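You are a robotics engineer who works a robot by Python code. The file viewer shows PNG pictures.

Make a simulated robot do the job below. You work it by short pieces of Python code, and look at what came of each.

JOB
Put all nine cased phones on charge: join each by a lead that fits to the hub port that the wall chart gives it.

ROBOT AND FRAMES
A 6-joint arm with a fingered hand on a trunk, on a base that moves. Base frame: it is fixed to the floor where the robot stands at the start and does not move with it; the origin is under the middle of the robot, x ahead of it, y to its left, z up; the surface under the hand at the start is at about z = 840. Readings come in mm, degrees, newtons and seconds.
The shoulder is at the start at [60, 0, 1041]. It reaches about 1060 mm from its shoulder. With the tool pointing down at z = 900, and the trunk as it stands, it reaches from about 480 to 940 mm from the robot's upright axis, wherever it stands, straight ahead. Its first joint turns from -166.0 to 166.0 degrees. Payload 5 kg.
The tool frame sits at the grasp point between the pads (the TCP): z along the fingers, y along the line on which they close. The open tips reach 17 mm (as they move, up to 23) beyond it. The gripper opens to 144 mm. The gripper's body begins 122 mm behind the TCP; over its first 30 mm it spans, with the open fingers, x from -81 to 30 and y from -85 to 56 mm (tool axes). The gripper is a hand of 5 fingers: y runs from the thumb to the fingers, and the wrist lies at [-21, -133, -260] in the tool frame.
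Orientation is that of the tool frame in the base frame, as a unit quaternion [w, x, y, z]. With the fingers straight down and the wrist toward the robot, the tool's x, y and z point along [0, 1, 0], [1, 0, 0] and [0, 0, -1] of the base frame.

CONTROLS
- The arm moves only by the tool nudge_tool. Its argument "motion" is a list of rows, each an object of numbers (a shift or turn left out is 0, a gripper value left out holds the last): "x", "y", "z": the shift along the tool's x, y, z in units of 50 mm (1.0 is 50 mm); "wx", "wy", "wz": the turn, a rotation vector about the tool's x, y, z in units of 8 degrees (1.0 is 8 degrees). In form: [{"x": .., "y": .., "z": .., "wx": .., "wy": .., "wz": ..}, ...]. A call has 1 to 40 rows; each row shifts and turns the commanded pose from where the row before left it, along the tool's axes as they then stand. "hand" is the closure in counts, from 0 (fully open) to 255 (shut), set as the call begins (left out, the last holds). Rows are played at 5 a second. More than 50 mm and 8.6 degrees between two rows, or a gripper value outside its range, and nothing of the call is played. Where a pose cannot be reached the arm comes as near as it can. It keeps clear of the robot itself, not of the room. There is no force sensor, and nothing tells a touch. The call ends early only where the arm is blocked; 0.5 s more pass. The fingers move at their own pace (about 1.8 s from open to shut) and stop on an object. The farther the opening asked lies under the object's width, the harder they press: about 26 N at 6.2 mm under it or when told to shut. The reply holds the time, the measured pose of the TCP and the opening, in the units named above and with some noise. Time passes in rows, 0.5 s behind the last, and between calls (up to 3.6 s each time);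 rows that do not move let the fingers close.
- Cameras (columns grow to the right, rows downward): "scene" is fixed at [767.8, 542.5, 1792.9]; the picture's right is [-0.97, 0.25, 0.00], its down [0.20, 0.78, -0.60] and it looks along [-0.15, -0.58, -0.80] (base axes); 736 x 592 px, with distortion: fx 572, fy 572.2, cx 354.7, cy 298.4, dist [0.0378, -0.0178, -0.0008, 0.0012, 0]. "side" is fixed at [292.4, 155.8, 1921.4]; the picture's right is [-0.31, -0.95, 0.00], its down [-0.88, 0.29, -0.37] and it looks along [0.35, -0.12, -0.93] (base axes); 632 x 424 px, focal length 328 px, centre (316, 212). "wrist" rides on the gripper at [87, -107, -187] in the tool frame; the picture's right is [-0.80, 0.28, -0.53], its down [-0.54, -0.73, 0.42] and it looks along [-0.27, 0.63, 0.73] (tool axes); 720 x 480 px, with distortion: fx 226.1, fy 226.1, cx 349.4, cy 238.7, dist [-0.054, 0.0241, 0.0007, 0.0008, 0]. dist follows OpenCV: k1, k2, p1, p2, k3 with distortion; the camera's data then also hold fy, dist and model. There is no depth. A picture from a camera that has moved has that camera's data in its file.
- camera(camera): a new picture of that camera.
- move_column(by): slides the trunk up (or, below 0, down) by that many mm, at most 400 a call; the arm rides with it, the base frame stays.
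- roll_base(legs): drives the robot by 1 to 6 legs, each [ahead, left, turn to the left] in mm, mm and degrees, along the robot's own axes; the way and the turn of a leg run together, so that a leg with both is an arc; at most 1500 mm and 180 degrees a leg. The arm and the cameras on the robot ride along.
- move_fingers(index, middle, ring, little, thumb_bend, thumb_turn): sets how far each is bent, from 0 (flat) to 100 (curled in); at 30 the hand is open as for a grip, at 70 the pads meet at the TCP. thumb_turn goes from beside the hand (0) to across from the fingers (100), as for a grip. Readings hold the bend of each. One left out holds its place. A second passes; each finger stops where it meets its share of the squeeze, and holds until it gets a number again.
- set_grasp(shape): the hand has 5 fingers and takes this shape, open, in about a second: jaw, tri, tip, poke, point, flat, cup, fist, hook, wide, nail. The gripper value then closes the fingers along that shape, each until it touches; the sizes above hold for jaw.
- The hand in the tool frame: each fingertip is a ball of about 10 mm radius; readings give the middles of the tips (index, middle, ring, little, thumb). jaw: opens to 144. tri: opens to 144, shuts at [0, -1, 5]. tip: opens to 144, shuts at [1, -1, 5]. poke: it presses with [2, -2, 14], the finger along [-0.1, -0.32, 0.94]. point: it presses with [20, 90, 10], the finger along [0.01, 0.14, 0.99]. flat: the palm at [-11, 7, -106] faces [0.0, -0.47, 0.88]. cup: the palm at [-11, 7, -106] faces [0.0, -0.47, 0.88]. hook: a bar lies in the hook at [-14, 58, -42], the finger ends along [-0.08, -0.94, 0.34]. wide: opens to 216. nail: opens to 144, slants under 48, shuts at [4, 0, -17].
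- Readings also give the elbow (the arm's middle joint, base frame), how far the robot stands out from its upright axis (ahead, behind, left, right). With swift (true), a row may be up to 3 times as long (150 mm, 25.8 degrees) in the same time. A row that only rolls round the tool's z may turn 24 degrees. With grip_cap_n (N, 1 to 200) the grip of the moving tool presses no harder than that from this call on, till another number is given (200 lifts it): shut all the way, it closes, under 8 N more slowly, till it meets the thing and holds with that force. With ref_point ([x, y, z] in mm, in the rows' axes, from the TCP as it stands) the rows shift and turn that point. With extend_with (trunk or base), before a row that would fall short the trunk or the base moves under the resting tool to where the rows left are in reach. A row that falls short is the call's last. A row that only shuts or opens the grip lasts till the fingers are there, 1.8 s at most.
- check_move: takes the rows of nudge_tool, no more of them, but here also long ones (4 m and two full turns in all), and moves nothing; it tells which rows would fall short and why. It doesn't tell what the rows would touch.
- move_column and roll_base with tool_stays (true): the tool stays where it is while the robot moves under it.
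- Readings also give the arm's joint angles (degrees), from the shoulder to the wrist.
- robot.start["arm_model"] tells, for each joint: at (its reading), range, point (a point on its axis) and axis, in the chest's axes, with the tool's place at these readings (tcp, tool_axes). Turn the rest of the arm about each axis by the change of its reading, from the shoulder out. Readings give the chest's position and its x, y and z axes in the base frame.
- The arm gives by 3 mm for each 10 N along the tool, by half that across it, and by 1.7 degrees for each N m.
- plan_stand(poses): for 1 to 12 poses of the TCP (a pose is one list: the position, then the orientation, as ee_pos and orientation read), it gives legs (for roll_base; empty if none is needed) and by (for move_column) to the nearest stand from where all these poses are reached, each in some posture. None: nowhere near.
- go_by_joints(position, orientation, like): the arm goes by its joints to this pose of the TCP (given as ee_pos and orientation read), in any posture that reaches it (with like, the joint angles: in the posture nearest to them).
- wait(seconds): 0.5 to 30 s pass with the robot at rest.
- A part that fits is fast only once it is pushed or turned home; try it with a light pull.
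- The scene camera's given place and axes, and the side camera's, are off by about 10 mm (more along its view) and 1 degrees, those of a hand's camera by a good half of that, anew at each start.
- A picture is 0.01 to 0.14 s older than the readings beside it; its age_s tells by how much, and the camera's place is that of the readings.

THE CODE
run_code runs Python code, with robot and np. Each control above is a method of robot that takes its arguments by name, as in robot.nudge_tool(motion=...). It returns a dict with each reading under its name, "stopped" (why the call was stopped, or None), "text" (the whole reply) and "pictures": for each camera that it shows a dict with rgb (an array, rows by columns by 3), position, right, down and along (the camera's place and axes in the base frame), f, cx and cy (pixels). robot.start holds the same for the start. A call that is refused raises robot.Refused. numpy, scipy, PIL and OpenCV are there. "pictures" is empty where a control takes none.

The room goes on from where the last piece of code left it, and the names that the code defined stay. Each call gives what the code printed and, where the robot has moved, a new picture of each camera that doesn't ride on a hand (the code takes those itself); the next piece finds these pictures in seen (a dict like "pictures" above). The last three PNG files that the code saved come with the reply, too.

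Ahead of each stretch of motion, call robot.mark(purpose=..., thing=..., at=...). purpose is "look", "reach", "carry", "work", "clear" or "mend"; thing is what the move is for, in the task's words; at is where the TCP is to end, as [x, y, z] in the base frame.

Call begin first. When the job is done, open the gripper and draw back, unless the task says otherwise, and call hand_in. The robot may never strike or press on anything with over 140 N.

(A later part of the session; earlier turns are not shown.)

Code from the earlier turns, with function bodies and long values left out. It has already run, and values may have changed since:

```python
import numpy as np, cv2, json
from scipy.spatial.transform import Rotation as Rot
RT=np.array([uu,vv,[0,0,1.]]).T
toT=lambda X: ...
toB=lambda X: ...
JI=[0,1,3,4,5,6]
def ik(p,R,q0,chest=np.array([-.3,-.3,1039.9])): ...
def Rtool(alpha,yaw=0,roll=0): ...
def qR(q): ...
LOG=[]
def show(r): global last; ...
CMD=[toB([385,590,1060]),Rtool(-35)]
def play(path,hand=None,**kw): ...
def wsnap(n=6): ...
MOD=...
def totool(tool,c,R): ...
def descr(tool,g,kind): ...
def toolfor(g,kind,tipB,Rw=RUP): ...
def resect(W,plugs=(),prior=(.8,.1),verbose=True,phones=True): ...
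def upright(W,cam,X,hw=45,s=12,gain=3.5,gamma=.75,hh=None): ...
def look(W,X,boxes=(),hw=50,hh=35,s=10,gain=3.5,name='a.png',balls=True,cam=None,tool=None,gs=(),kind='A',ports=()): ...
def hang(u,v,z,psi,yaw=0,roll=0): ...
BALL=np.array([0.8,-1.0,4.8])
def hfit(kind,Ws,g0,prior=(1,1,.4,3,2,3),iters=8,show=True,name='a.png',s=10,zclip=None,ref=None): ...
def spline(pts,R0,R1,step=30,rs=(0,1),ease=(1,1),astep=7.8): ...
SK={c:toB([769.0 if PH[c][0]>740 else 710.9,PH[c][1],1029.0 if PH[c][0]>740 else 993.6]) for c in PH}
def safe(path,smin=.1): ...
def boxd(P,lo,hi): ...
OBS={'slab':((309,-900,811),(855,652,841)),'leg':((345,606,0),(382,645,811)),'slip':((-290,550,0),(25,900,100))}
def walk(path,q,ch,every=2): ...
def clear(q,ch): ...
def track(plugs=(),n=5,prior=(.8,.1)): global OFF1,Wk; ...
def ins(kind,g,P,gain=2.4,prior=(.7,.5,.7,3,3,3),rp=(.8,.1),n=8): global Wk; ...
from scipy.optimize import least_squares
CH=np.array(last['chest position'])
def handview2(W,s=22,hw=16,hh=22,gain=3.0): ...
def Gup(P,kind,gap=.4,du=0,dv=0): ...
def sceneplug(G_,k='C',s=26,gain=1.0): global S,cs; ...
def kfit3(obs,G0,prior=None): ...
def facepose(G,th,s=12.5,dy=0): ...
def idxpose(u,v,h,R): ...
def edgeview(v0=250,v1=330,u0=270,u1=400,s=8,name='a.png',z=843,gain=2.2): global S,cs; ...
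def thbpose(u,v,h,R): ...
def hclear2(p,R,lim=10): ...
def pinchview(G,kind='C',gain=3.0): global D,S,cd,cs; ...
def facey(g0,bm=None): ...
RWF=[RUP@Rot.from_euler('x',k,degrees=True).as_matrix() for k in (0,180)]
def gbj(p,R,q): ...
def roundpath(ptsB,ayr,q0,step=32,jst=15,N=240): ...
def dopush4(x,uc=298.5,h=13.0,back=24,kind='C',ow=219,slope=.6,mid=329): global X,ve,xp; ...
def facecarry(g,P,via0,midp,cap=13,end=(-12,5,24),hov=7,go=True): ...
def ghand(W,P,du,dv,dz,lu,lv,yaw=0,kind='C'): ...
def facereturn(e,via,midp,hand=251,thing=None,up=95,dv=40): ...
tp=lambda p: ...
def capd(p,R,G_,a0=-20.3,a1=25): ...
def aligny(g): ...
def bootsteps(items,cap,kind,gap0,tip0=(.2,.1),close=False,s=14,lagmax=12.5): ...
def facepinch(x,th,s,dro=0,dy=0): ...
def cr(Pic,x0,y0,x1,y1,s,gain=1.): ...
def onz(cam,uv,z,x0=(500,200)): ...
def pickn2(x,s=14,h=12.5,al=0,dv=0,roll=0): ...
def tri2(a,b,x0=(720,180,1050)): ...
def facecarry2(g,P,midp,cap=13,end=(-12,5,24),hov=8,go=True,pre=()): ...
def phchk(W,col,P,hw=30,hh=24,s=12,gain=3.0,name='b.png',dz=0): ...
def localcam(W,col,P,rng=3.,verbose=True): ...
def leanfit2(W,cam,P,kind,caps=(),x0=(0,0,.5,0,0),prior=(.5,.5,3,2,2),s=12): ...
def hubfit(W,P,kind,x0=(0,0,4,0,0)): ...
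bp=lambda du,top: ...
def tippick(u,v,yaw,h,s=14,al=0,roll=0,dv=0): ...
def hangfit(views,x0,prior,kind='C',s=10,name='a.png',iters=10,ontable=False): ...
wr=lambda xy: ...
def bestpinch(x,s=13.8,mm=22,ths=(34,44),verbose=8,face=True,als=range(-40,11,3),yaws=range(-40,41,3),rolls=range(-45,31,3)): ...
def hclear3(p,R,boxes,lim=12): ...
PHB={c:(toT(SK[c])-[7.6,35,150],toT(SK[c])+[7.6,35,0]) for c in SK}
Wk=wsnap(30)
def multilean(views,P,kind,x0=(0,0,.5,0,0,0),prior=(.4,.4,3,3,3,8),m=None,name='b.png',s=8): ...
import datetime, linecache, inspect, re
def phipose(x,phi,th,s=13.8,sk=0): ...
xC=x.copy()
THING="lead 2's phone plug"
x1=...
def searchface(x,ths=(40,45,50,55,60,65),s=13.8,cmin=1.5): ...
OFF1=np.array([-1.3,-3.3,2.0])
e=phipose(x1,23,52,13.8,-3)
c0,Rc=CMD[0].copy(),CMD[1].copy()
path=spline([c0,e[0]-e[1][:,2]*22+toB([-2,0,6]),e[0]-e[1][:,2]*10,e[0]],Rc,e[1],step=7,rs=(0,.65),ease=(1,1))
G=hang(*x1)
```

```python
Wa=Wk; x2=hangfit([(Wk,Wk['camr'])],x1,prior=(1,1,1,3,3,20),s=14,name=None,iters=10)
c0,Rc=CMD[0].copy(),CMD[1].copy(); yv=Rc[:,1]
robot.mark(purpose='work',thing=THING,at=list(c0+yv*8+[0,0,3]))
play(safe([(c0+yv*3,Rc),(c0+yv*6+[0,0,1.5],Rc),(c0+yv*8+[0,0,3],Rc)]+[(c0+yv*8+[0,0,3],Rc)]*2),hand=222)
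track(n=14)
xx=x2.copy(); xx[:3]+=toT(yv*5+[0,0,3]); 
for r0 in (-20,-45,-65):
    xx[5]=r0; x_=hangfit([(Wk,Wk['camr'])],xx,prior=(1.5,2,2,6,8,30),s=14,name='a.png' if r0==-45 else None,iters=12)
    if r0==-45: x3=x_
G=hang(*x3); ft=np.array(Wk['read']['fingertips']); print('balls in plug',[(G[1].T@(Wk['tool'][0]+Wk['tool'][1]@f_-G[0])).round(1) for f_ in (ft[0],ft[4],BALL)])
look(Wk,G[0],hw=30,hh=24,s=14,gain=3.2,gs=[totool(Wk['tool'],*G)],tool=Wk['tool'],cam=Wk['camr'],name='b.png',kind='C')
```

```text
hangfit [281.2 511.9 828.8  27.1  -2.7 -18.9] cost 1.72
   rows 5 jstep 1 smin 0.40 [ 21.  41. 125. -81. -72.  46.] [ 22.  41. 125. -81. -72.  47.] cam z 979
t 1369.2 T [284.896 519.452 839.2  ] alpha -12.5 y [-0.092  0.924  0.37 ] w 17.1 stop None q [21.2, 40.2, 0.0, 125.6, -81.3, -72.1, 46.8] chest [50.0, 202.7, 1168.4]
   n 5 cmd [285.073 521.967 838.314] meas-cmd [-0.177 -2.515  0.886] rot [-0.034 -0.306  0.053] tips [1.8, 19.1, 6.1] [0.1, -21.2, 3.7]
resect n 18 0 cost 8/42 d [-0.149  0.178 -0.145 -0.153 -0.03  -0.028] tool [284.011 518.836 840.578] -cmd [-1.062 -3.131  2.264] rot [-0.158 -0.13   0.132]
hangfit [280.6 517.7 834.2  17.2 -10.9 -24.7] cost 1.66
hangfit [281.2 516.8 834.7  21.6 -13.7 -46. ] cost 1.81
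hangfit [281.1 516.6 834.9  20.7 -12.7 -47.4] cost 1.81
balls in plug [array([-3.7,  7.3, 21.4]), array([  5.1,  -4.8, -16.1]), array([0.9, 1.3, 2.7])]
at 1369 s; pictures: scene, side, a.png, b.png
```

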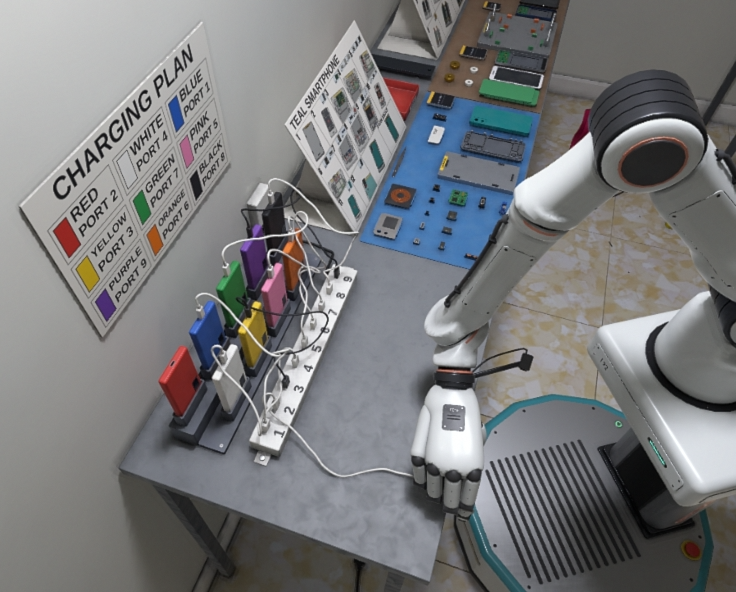

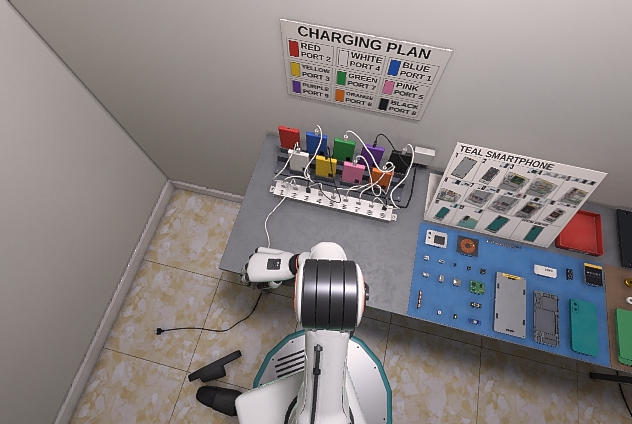

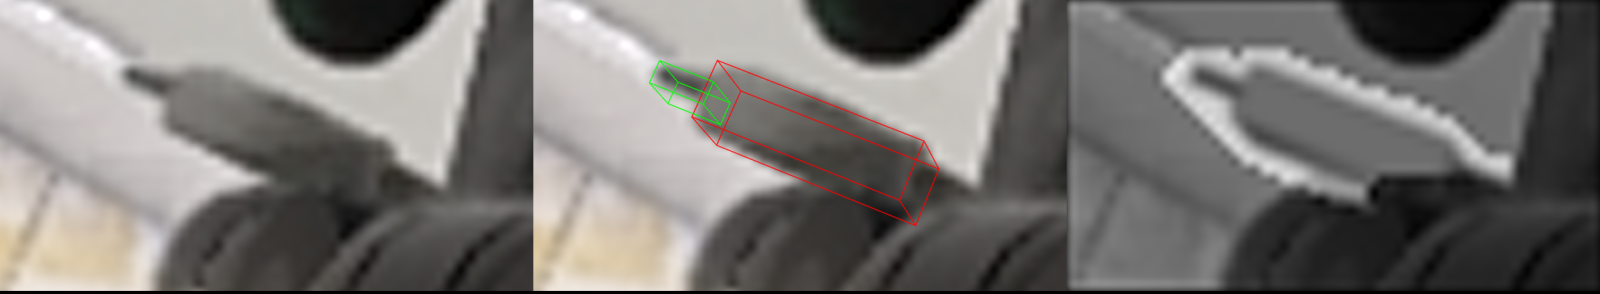

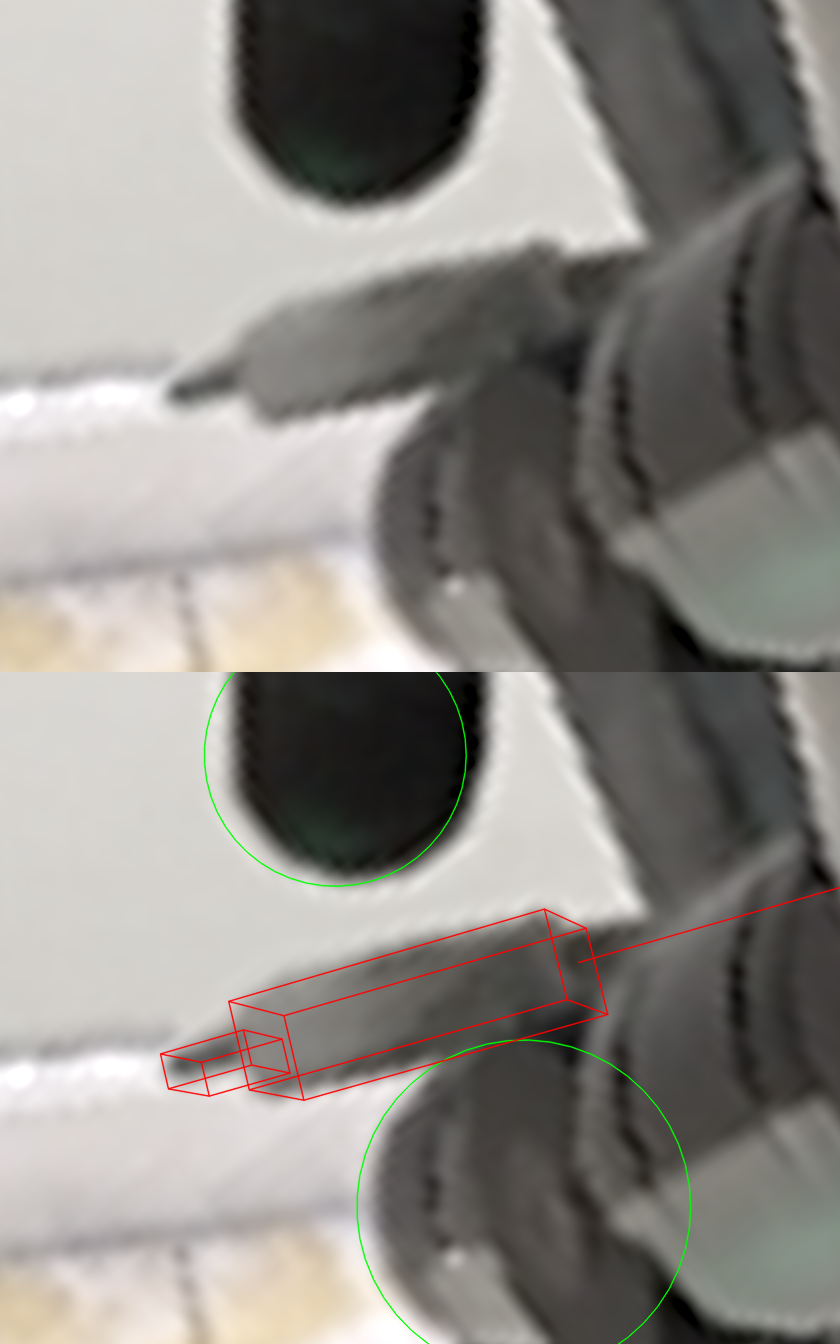

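```python
pe=c0+yv*1.5+[0,0,1.0]
robot.mark(purpose='reach',thing=THING,at=list(pe))
play(safe([(c0+yv*6+[0,0,2.3],Rc),(c0+yv*3.5+[0,0,1.6],Rc),(pe,Rc)]+[(pe,Rc)]*4),hand=255,grip_cap_n=5)
def bd(): ft=np.array(last['fingertips']); return np.linalg.norm(ft[0]-ft[4]).round(1)
print('ball distance',bd())
play([(pe,Rc)]*3,hand=255,grip_cap_n=10); print('ball distance',bd())
track(n=14)
xx=x2.copy(); xx[:3]+=toT(yv*1+[0,0,1]); xx[3]=25
best=None
for r0 in (-20,-45,-67):
    xx[5]=r0; x_=hangfit([(Wk,Wk['camr'])],xx,prior=(1.5,1.2,1.2,6,8,30),s=14,name='a.png' if r0==-45 else None,iters=12)
    if r0==-45: x3=x_
G=hang(*x3); ft=np.array(Wk['read']['fingertips']); print('balls in plug',[(G[1].T@(Wk['tool'][0]+Wk['tool'][1]@f_-G[0])).round(1) for f_ in (ft[0],ft[4],BALL)])
look(Wk,G[0],hw=30,hh=24,s=14,gain=3.2,gs=[totool(Wk['tool'],*G)],tool=Wk['tool'],cam=Wk['camr'],name='b.png',kind='C')
```

```text
rows 7 jstep 1 smin 0.40 [ 21.  41. 125. -81. -72.  46.] [ 22.  41. 125. -81. -72.  47.] cam z 979
t 1371.0 T [284.079 512.612 835.1  ] alpha -12.5 y [-0.092  0.924  0.37 ] w 3.7 stop None q [22.1, 40.8, 0.0, 125.5, -81.7, -72.2, 46.2] chest [50.0, 202.7, 1168.4]
   n 7 cmd [285.65  515.959 833.901] meas-cmd [-1.571 -3.347  1.199] rot [-0.034 -0.306  0.053] tips [2.5, 10.4, 6.5] [0.5, -13.6, 3.7]
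ball distance 24.2
t 1371.7 T [284.079 512.612 835.1  ] alpha -12.5 y [-0.092  0.924  0.37 ] w 2.3 stop None q [22.1, 40.8, 0.0, 125.5, -81.7, -72.2, 46.2] chest [50.0, 202.7, 1168.4]
   n 3 cmd [285.65  515.959 833.901] meas-cmd [-1.571 -3.347  1.199] rot [-0.034 -0.306  0.053] tips [2.5, 10.4, 6.5] [-0.4, -13.4, 3.6]
ball distance 24.2
resect n 18 0 cost 9/42 d [-0.343 -0.115 -0.007  0.005 -0.088  0.013] tool [285.149 512.489 836.593] -cmd [-0.501 -3.471  2.692] rot [-0.13  -0.082  0.121]
hangfit [281.3 512.4 829.8  24.8  -5.4 -28.9] cost 1.30
hangfit [282.3 512.8 829.9  24.4  -2.3 -39.8] cost 1.38
hangfit [282.9 511.7 829.3  32.7  -0.7 -64.5] cost 1.42
balls in plug [array([-0.1,  5. , 11.3]), array([ 3.1, -6.6, -9.7]), array([ 1.8, -0.6,  1.3])]
at 1372 s; pictures: scene, side, a.png, b.png
```

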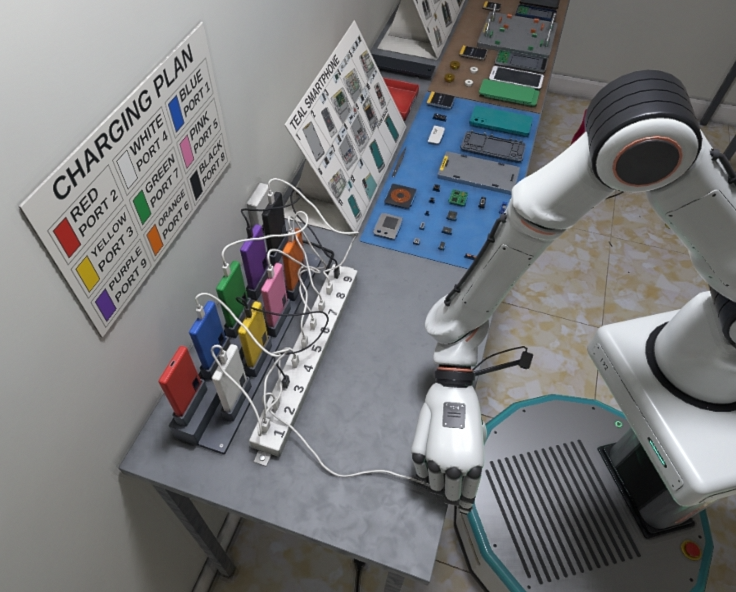

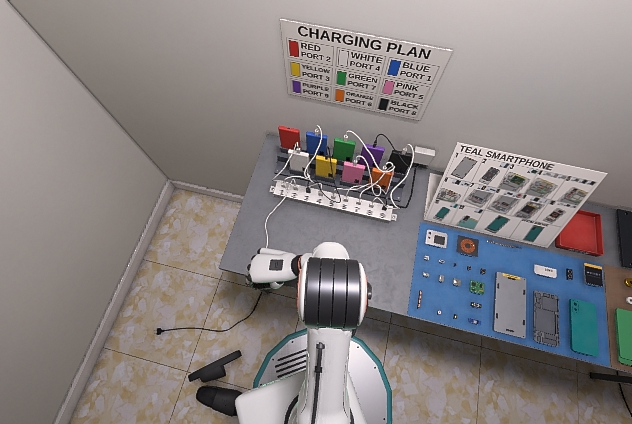

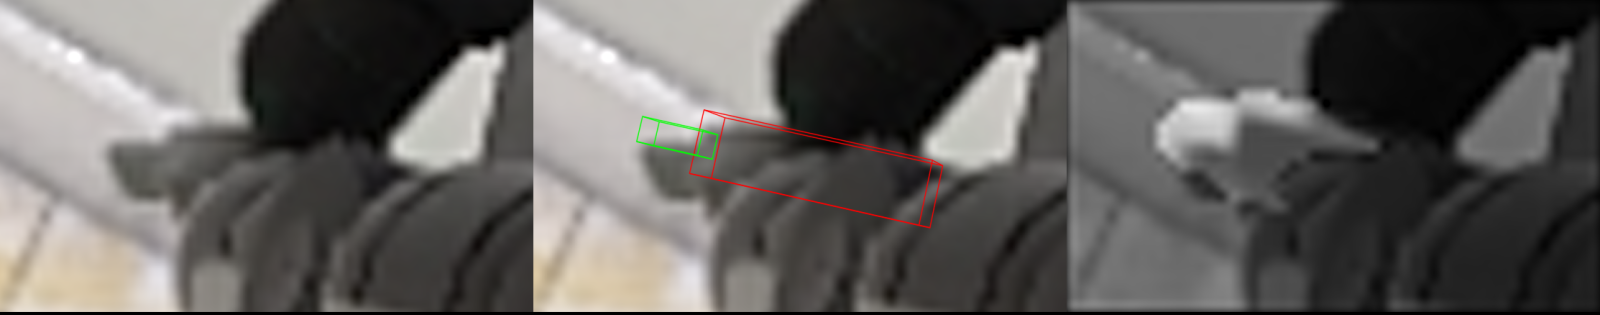

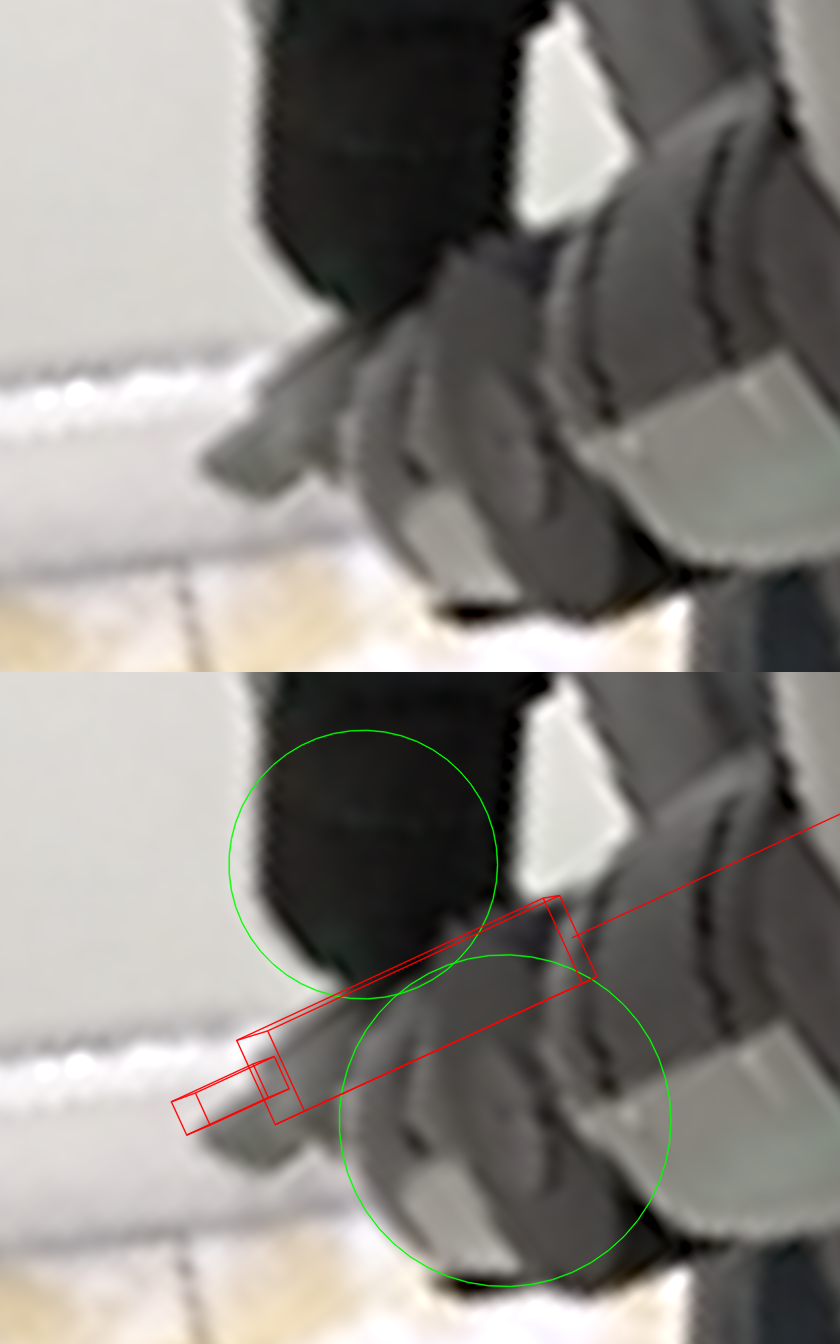

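```python
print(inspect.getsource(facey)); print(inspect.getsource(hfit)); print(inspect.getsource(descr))
Wk=wsnap(20); resect(Wk)
xx=x2.copy(); xx[5]=-67; xx[3]=32; xx[4]=-3; xx[:3]+=toT(yv*1+[0,0,1])
g0=facey(totool(Wk['tool'],*hang(*xx))); descr(Wk['tool'],g0,'C')
g=hfit('C',[Wk],g0,prior=(1.5,1.5,.6,4,6,8),iters=14); descr(Wk['tool'],g,'C')
ft=np.array(Wk['read']['fingertips']); print('balls in plug',[(g[1].T@(f_-g[0])).round(1) for f_ in (ft[0],ft[4],BALL)])
t=g[1][:,0]; print('th',np.degrees(np.arctan2(-t[0],-t[2])))
look(Wk,Wk['tool'][0]+Wk['tool'][1]@g[0],hw=24,hh=20,s=18,gain=3.4,gs=[g],tool=Wk['tool'],cam=Wk['camr'],name='b.png',kind='C')
```

```text
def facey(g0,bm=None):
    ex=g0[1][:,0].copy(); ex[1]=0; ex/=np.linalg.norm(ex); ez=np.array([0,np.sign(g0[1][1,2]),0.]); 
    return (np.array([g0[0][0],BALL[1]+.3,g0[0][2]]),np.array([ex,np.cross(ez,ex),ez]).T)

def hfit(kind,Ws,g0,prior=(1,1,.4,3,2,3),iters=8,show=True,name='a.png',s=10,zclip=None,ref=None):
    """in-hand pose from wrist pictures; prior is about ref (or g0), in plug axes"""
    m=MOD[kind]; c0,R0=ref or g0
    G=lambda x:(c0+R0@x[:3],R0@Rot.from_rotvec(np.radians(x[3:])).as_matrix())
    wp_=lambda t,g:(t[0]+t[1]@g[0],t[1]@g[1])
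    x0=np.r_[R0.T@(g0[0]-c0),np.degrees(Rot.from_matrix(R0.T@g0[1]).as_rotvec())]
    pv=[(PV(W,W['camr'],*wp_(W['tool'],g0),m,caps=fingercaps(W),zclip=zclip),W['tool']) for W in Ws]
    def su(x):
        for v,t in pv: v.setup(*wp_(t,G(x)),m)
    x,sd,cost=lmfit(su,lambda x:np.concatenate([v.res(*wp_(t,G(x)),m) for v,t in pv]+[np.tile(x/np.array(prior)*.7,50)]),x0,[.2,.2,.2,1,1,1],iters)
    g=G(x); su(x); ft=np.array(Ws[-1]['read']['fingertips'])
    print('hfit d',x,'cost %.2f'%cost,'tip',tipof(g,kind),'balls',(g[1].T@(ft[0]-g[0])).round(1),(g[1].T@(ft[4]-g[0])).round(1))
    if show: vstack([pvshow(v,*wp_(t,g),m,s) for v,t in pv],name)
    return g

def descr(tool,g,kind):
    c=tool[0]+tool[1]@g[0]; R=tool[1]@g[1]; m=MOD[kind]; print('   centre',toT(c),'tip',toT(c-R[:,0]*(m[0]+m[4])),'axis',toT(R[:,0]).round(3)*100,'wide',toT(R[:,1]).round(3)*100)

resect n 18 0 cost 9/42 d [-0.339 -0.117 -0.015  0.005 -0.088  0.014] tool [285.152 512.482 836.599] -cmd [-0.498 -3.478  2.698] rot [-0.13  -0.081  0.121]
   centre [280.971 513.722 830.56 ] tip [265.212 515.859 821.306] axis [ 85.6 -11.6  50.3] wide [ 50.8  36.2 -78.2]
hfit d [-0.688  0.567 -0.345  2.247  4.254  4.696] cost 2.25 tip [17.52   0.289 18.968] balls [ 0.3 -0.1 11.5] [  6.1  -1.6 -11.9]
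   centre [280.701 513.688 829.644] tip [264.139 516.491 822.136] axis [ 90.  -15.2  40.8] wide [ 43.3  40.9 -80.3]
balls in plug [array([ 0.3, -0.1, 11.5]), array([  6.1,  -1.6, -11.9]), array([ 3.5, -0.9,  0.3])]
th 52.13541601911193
at 1372 s; pictures: a.png, b.png
```

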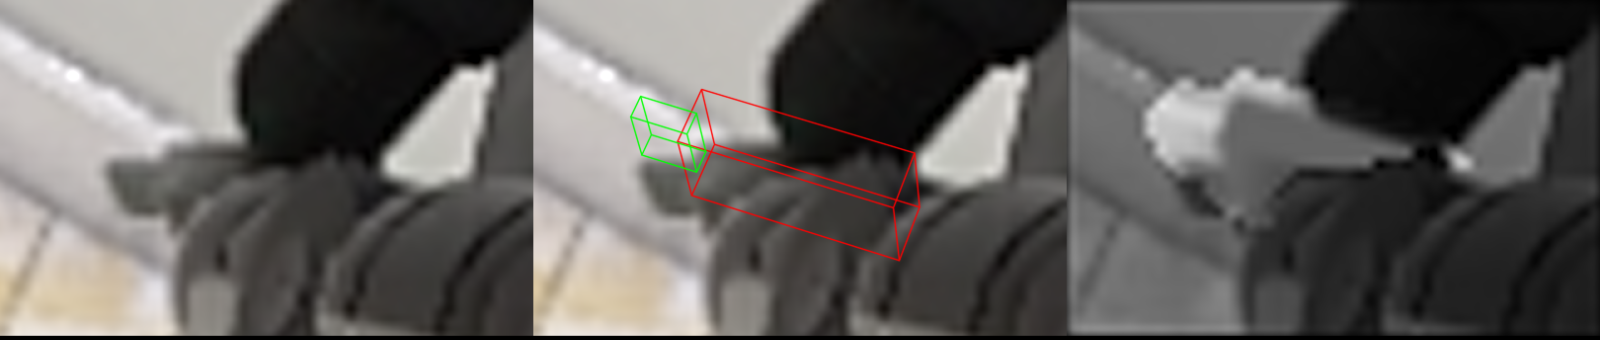

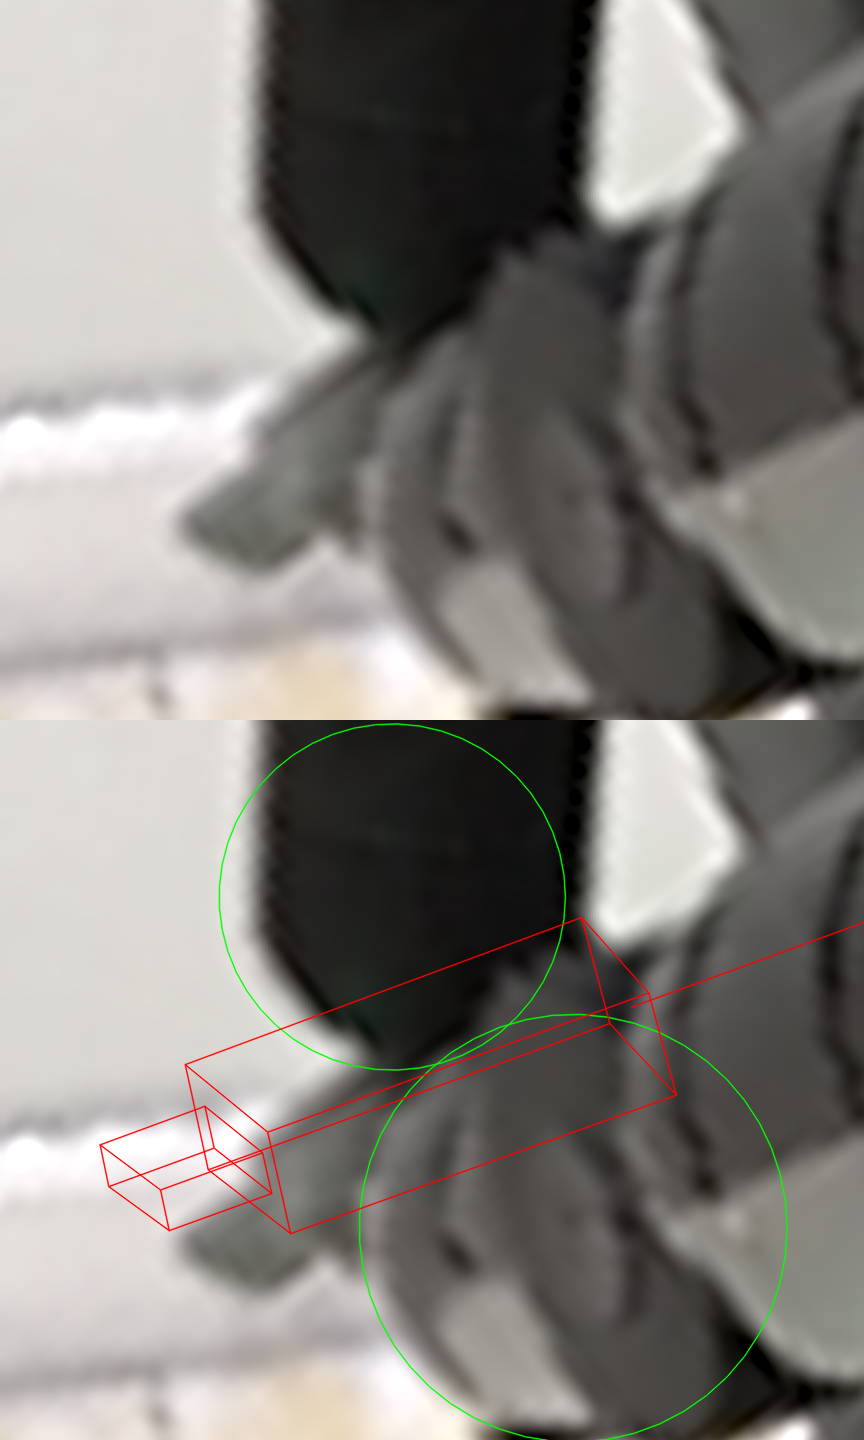

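```python
Xc=Wk['tool'][0]+Wk['tool'][1]@g[0]
im,pr,sc=upright(Wk,Wk['camr'],Xc,hw=24,hh=20,s=18,gain=3.4)
nb=ft[0]-ft[4]; nb/=np.linalg.norm(nb); bm=ft[4]+nb*(np.linalg.norm(ft[0]-ft[4])/2+.6)
def gface(x):
    s_,dy,th,a1,a2=x; t=np.radians(th); ex=-np.array([np.sin(t),0,np.cos(t)]); ex-=nb*(ex@nb); ex/=np.linalg.norm(ex)
    R=np.array([ex,np.cross(nb,ex),nb]).T@Rot.from_rotvec(np.radians([a1,a2,0])).as_matrix(); return bm-R[:,0]*(s_-11.9)-R[:,1]*dy,R
kp=[((222,548),(-18.4,0,0)),((302,492),(-11.9,0,0))]
def f(x):
    g_=gface(x); return np.r_[np.concatenate([pr(np.array([Wk['tool'][0]+Wk['tool'][1]@(g_[0]+g_[1]@np.array(m))]))[0]-uv for uv,m in kp])/6,(x-[13.8,0,50,0,0])/[2,1.5,8,4,4]]
s_=least_squares(f,[13.8,0,50,0,0]); print(s_.x.round(1),s_.fun.round(1)); g0=gface(s_.x)
g=hfit('C',[Wk],g0,prior=(1.2,1.2,.6,3,4,5),iters=12); descr(Wk['tool'],g,'C')
t=g[1][:,0]; print('th',np.degrees(np.arctan2(-t[0],-t[2])),t)
look(Wk,Xc,hw=24,hh=20,s=18,gain=3.4,gs=[g,g0],tool=Wk['tool'],cam=Wk['camr'],name='b.png',kind='C')
```

```text
[13.9 -1.3 40.2 -0.3 -0.4] [-0.4  0.9  0.2 -1.1  0.1 -0.9 -1.2 -0.1 -0.1]
hfit d [-0.058  0.82  -0.198  1.454  1.41   2.559] cost 1.31 tip [13.145 -4.252 21.414] balls [ 1.8 -1.9 11.8] [  2.2  -2.4 -12.4]
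   centre [282.819 513.777 828.837] tip [268.309 513.834 817.522] axis [78.9 -0.3 61.5] wide [ 57.   37.7 -73. ]
th 42.63833598378123 [-0.669  0.152 -0.727]
at 1372 s; pictures: a.png, b.png
```

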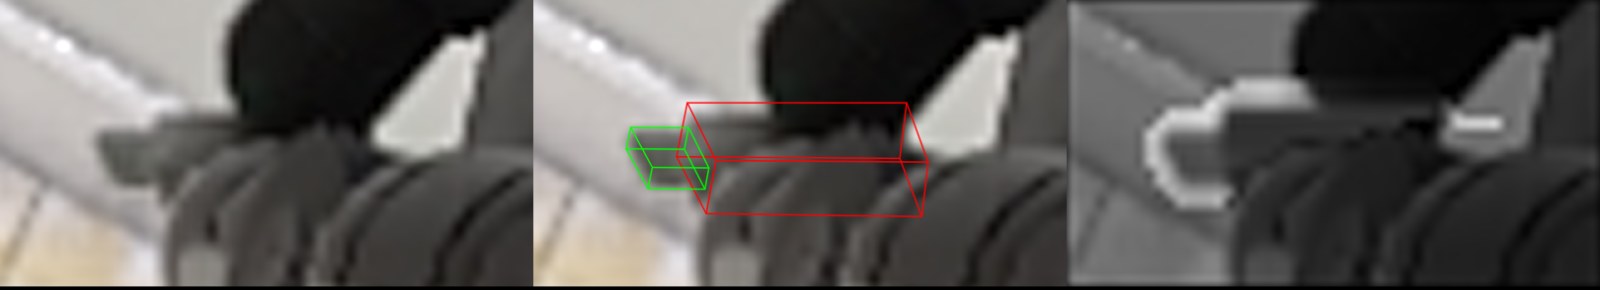

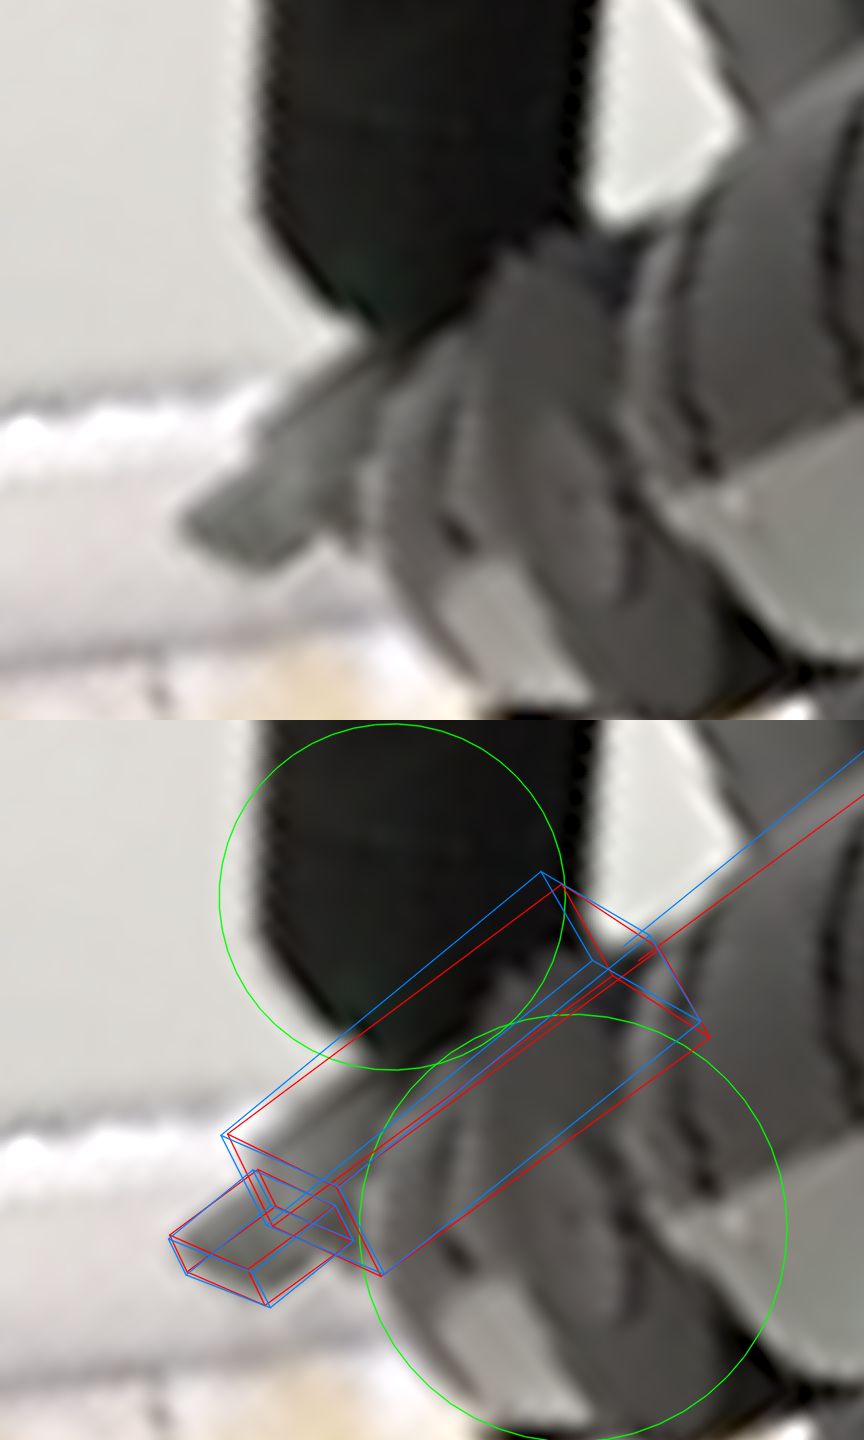

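```python
P=SK['red']; print(last['robot x, y, heading'], toT(np.r_[last['robot x, y, heading'][:2],0]), np.degrees(np.arctan2(RT[1,0],RT[0,0])), toT(CH), toT(np.array(last['chest position'])))
print({k:v for k,v in last.items() if 'out' in k or 'stand' in k}); print(OBS)
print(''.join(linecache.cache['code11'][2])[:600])
Rw=min(RWF,key=lambda Rw:-toT(toolfor(g,'C',P,Rw)[1][:,1])[0]); pE,RE=toolfor(g,'C',P+[0,0,8],Rw); print(toT(pE),toT(RE[:,1]),toT(RE[:,2]))
for du,dv in ((0,0),(50,0),(74,0),(100,0),(74,30),(100,30)):
    ch=np.array(last['chest position'])+toB([du,dv,0])
    q,e_,s_=ik(pE,RE,np.array([10,50,0,45,135,-60,-120.]),ch); print(du,dv,q[JI].round(),round(e_,3),round(s_,2),{k:int(v) for k,v in clear(q,ch).items() if v<120})
print(hclear3(pE,RE,PHB))
```

```text
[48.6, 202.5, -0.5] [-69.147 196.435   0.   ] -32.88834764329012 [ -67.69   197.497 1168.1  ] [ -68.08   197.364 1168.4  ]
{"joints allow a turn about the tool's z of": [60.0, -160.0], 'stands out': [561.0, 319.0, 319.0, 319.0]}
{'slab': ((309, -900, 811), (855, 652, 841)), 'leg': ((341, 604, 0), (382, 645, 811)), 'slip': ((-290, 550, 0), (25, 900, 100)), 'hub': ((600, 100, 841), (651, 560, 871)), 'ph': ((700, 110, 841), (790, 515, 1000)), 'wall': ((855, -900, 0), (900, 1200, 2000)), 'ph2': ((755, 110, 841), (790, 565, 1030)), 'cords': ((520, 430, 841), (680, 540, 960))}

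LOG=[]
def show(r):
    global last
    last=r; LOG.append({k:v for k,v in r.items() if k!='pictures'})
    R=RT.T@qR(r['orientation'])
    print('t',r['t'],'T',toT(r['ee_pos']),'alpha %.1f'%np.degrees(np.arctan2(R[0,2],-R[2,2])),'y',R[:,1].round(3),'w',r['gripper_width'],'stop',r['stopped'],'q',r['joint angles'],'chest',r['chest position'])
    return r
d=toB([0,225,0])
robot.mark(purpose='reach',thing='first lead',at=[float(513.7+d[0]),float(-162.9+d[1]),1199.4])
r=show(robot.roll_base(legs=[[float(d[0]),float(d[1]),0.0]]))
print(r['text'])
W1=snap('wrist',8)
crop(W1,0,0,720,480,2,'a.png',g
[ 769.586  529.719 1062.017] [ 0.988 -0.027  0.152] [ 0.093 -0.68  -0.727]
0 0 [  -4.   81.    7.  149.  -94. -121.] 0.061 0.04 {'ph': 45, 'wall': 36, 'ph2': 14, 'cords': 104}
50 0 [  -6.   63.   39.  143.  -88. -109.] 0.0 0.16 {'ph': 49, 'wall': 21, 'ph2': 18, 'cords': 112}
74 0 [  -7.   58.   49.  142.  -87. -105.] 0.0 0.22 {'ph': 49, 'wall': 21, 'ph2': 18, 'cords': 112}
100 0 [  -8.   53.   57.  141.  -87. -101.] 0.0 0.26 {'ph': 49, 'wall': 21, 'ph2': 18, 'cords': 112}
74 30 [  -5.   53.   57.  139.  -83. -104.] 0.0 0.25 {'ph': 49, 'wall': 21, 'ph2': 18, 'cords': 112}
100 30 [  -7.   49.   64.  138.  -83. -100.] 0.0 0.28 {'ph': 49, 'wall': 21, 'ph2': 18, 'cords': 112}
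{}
at 1372 s; pictures: none, as the robot has not moved
```

```python
c0=CMD[0].copy()
pre=spline([c0,c0+toB([-3,0,14]),c0+toB([6,-4,55]),toB((345,485,960))],CMD[1],Rtool(-6,-3,12),step=26,rs=(.1,1),ease=(1,1))
print([hclear2(*p_) for p_ in pre]); walk(pre,last['joint angles'],CH,0); safe(pre)
robot.mark(purpose='carry',thing=THING,at=list(SK['red']+[0,0,30]))
play(pre,hand=255,grip_cap_n=13); print('ball distance',bd())
b0=np.array(last['robot x, y, heading']); d=toB([69,17,0]); hd=np.radians(b0[2]); leg=[float(d[0]*np.cos(hd)+d[1]*np.sin(hd)),float(-d[0]*np.sin(hd)+d[1]*np.cos(hd)),0.]
e0=np.array(last['ee_pos']); r=show(robot.roll_base(legs=[leg])); b1=np.array(r['robot x, y, heading']); print(b0,b1,r['stopped'],leg)
Rz=Rot.from_euler('z',b1[2]-b0[2],degrees=True).as_matrix()
CMD[0]=np.r_[b1[:2],0]+Rz@(CMD[0]-np.r_[b0[:2],0]); CMD[1]=Rz@CMD[1]; LOG[-1]['cmd']=(CMD[0].copy(),CMD[1].copy()); CH=np.array(r['chest position'])
print('meas-cmd',toT(np.array(r['ee_pos'])-CMD[0]),toT(np.degrees(Rot.from_matrix(qR(r['orientation'])@CMD[1].T).as_rotvec())),'ball distance',bd())
track(n=16); g=hfit('C',[Wk],g,prior=(1,1,.5,3,3,4),iters=12); t=g[1][:,0]; print('th',np.degrees(np.arctan2(-t[0],-t[2])),t)
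look(Wk,Wk['tool'][0]+Wk['tool'][1]@g[0],hw=24,hh=20,s=18,gain=3.0,gs=[g],tool=Wk['tool'],cam=Wk['camr'],name='b.png',kind='C')
RwF=facecarry2(g,P,(590,470,1150),end=(-10,5,40),go=False)
```

```text
[{18: 9.6}, {}, {}, {}, {}, {}, {}, {}]
  min {'slab': 9, 'leg': 92, 'slip': 775, 'hub': 218, 'ph': 268, 'wall': 409, 'ph2': 318, 'cords': 107, 'base': 552, 'floor': 841}
   rows 8 jstep 5 smin 0.39 [ 21.  17. 126. -95. -72.  47.] [ 23.  39. 130. -82. -64.  70.] cam z 991
t 1373.8 T [344.544 482.641 962.5  ] alpha -5.4 y [0.046 0.976 0.212] w 2.2 stop None q [23.5, 16.5, 0.0, 128.2, -94.9, -64.4, 69.7] chest [49.8, 202.8, 1168.4]
   n 8 cmd [345. 485. 960.] meas-cmd [-0.456 -2.359  2.5  ] rot [ 0.243 -0.131  0.296] tips [3.6, 10.1, 6.1] [-0.4, -13.4, 3.6]
ball distance 24.0
t 1375.2 T [413.325 499.847 960.1  ] alpha -5.6 y [0.048 0.977 0.209] w 2.1 stop None q [23.4, 16.4, 0.0, 128.2, -95.1, -64.4, 70.0] chest [117.2, 181.9, 1168.3]
[ 48.6 202.5  -0.5] [120.3 179.5   0. ] None [67.37228094517818, -22.604772952719117, 0.0]
meas-cmd [-1.839 -8.376  0.1  ] [ 0.064  0.069 -0.284] ball distance 23.6
resect n 19 2 cost 23/72 d [ 0.249 -0.298  0.008 -0.023 -0.08  -0.018] tool [411.884 499.463 962.102] -cmd [-3.28  -8.759  2.102] rot [ 0.031  0.05  -0.234]
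hfit d [-0.007 -0.192 -0.206  0.052 -0.202  1.57 ] cost 1.56 tip [13.621 -4.539 20.915] balls [ 1.3 -2.9 11.8] [  1.2  -2.9 -11.8]
th 44.22163689964508 [-0.689  0.156 -0.708]
(40, -50, 22) 25 0.064 [  -8.  -12.   51.  -95.  -89. -107.] [ 23.  54. 141. 142. -12.  70.] [  -7.   54.   51.  142.  -89. -107.]
(38, -50, 26) 24 0.094 [  -7.  -12.   51.  -95.  -89. -107.] [ 23.  54. 143. 142. -18.  70.] [  -7.   54.   51.  142.  -89. -107.]
(35, -50, 19) 27 0.035 [  -7.  -12.   51.  -95.  -89. -107.] [ 23.  54. 138. 142.  -6.  70.] [  -7.   54.   51.  142.  -89. -107.]
(42, -50, 28) 24 0.107 [  -8.  -13.   51.  -95.  -89. -107.] [ 23.  54. 145. 142. -21.  70.] [  -7.   54.   51.  142.  -89. -107.]
[[609, 472, 1130], [634, 476, 1133], [659, 482, 1131], [681, 490, 1123], [702, 499, 1113], [721, 509, 1101], [737, 518, 1091], [750, 525, 1082], [760, 530, 1075], [762, 530, 1069], [764, 529, 1060], [766, 527, 1050], [769, 526, 1040], [770, 525, 1035]]
  min {'slab': 120, 'leg': 183, 'slip': 950, 'hub': 188, 'ph': 47, 'wall': 20, 'ph2': 15, 'cords': 71, 'base': 689, 'floor': 979}
   rows 29 jstep 15 smin 0.11 [  -8.  -13.   51.  -94.  -89. -107.] [ 23.  57. 145. 142. -21.  69.] cam z 1115
at 1375 s; pictures: scene, side, a.png, b.png
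```

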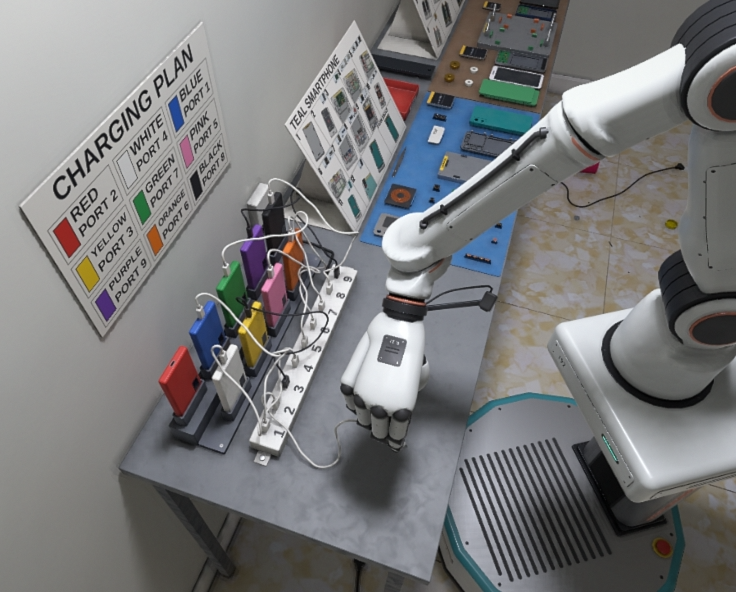

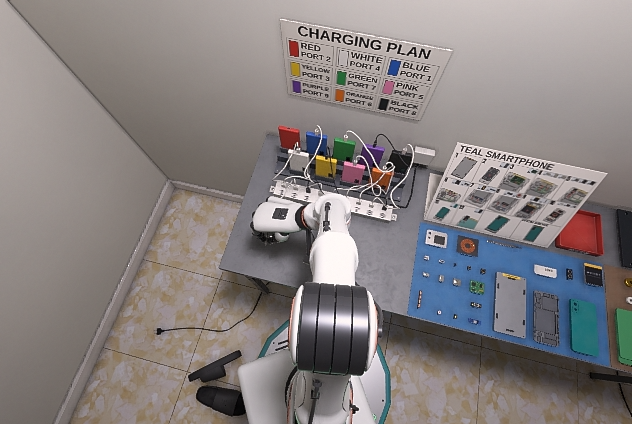

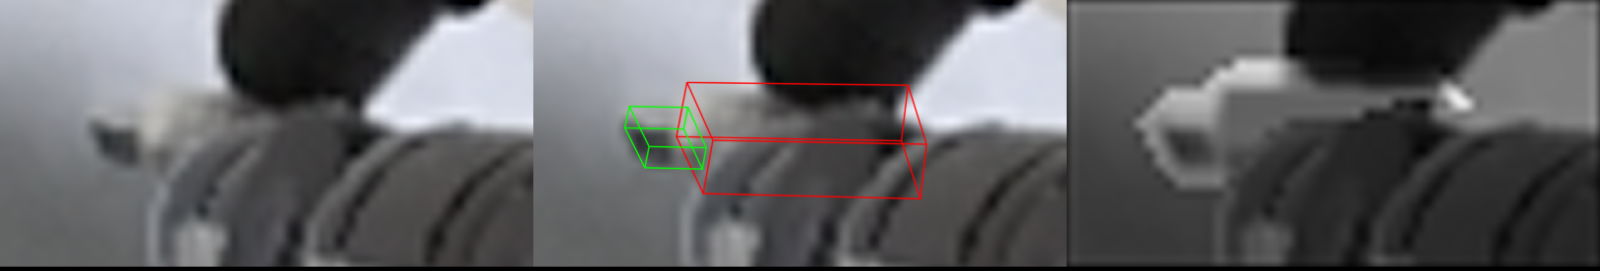

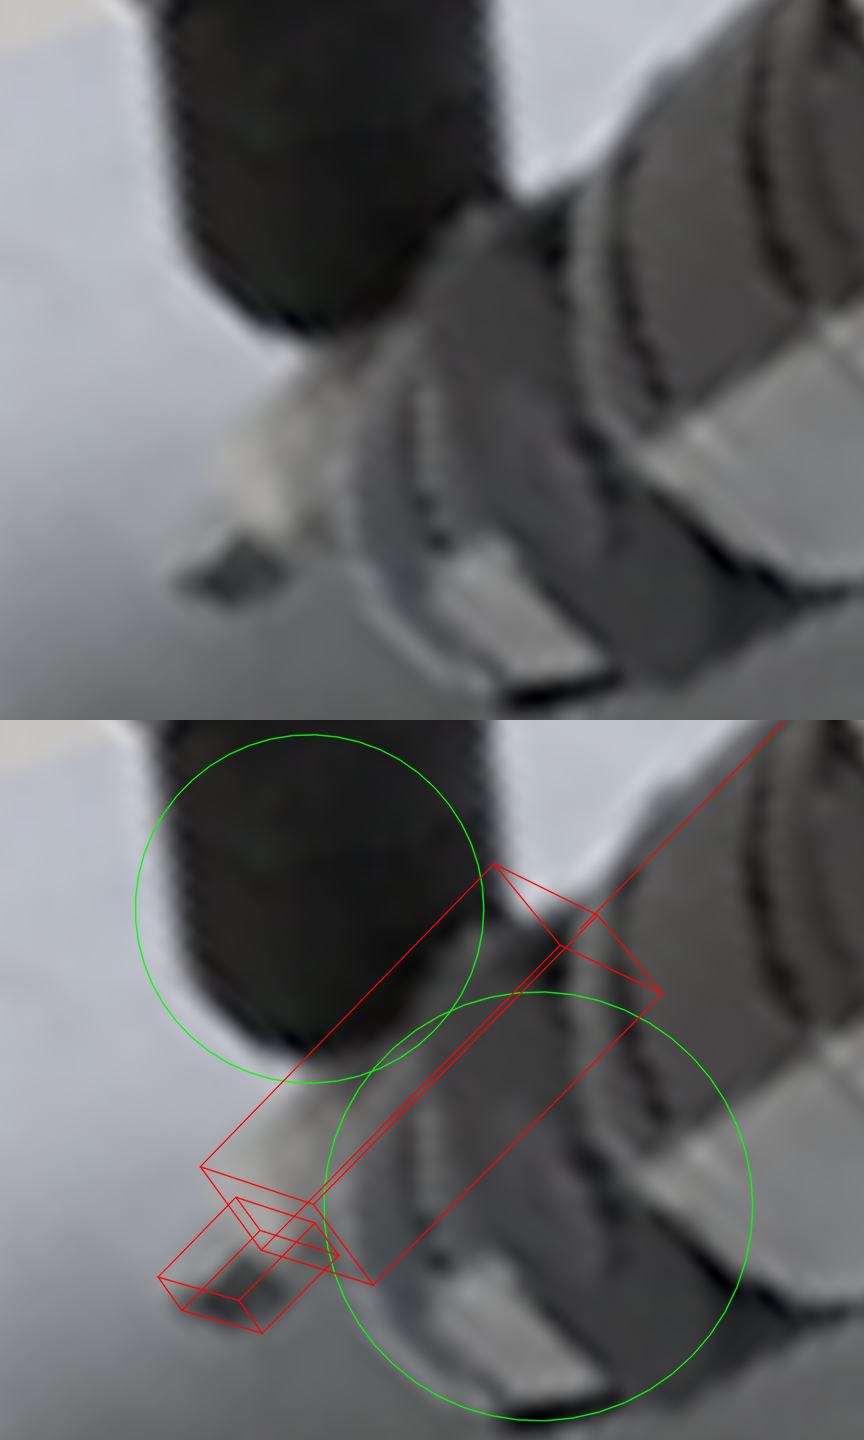

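```python
CMD[0]=CMD[0]+toB([-2.2,-5.6,0]); CMD[1]=Rot.from_euler('z',-.47,degrees=True).as_matrix()@CMD[1]; LOG[-1]['cmd']=(CMD[0].copy(),CMD[1].copy())
for col in ('green','black','blue'):
    ll=[l for l in LOG if 'cmd' in l and np.linalg.norm(np.array(l['ee_pos'])-SK[col])<40 and l['gripper_width']<6]
    print(col,[(l['fingertips'][0],l['fingertips'][4]) for l in ll[:1]+ll[-1:]])
RwF=facecarry2(g,P,(590,470,1150),end=(-10,5,40),go=True,hov=9)
print('ball distance',bd())
g=ins('C',g,P)
```

```text
green [([1.6, 10.3, 5.8], [2.4, -12.5, 3.9]), ([2.4, 9.9, 5.7], [1.8, -13.4, 4.7])]
black [([2.6, 10.4, 5.9], [0.1, -13.4, 5.1]), ([1.8, 9.6, 5.9], [1.5, -12.8, 3.4])]
blue [([1.8, 12.1, 5.8], [-1.4, -9.7, 2.9]), ([1.6, 12.1, 5.3], [-0.3, -11.4, 4.0])]
(40, -50, 22) 25 0.064 [  -8.  -13.   50.  -95.  -89. -107.] [ 23.  54. 141. 142. -12.  70.] [  -7.   54.   50.  142.  -89. -107.]
(38, -50, 26) 24 0.094 [  -7.  -13.   50.  -95.  -89. -107.] [ 24.  54. 143. 142. -18.  70.] [  -7.   54.   50.  142.  -89. -107.]
(35, -50, 19) 27 0.035 [  -7.  -12.   50.  -95.  -89. -107.] [ 23.  54. 139. 142.  -6.  70.] [  -7.   54.   50.  142.  -89. -107.]
(42, -50, 28) 24 0.107 [  -8.  -13.   50.  -95.  -89. -107.] [ 24.  54. 145. 142. -21.  70.] [  -7.   54.   50.  142.  -89. -107.]
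[[609, 472, 1130], [634, 476, 1134], [659, 482, 1131], [681, 490, 1124], [702, 500, 1114], [721, 509, 1102], [737, 518, 1091], [750, 525, 1083], [760, 530, 1076], [762, 530, 1070], [764, 529, 1061], [766, 527, 1051], [769, 526, 1041], [770, 525, 1036]]
  min {'slab': 120, 'leg': 185, 'slip': 949, 'hub': 189, 'ph': 48, 'wall': 20, 'ph2': 16, 'cords': 72, 'base': 688, 'floor': 979}
   rows 29 jstep 15 smin 0.11 [  -8.  -13.   50.  -94.  -89. -107.] [ 24.  57. 145. 142. -21.  68.] cam z 1116
Traceback (most recent call last):
  File "code837", line 5, in <module>
    RwF=facecarry2(g,P,(590,470,1150),end=(-10,5,40),go=True,hov=9)
  File "code767", line 15, in facecarry2
    walk(path,last['joint angles'],CH,0); safe(path,smin=.09)
                                          ~~~~^^^^^^^^^^^^^^^
  File "code235", line 10, in safe
    assert (Q[:,JI]>lim[JI,0]+2).all() and (Q[:,JI]<lim[JI,1]-2).all(),'limit'
           ^^^^^^^^^^^^^^^^^^^^^^^^^^^^^^^^^^^^^^^^^^^^^^^^^^^^^^^^^^^
AssertionError: limit
at 1375 s; pictures: none, as the robot has not moved
```

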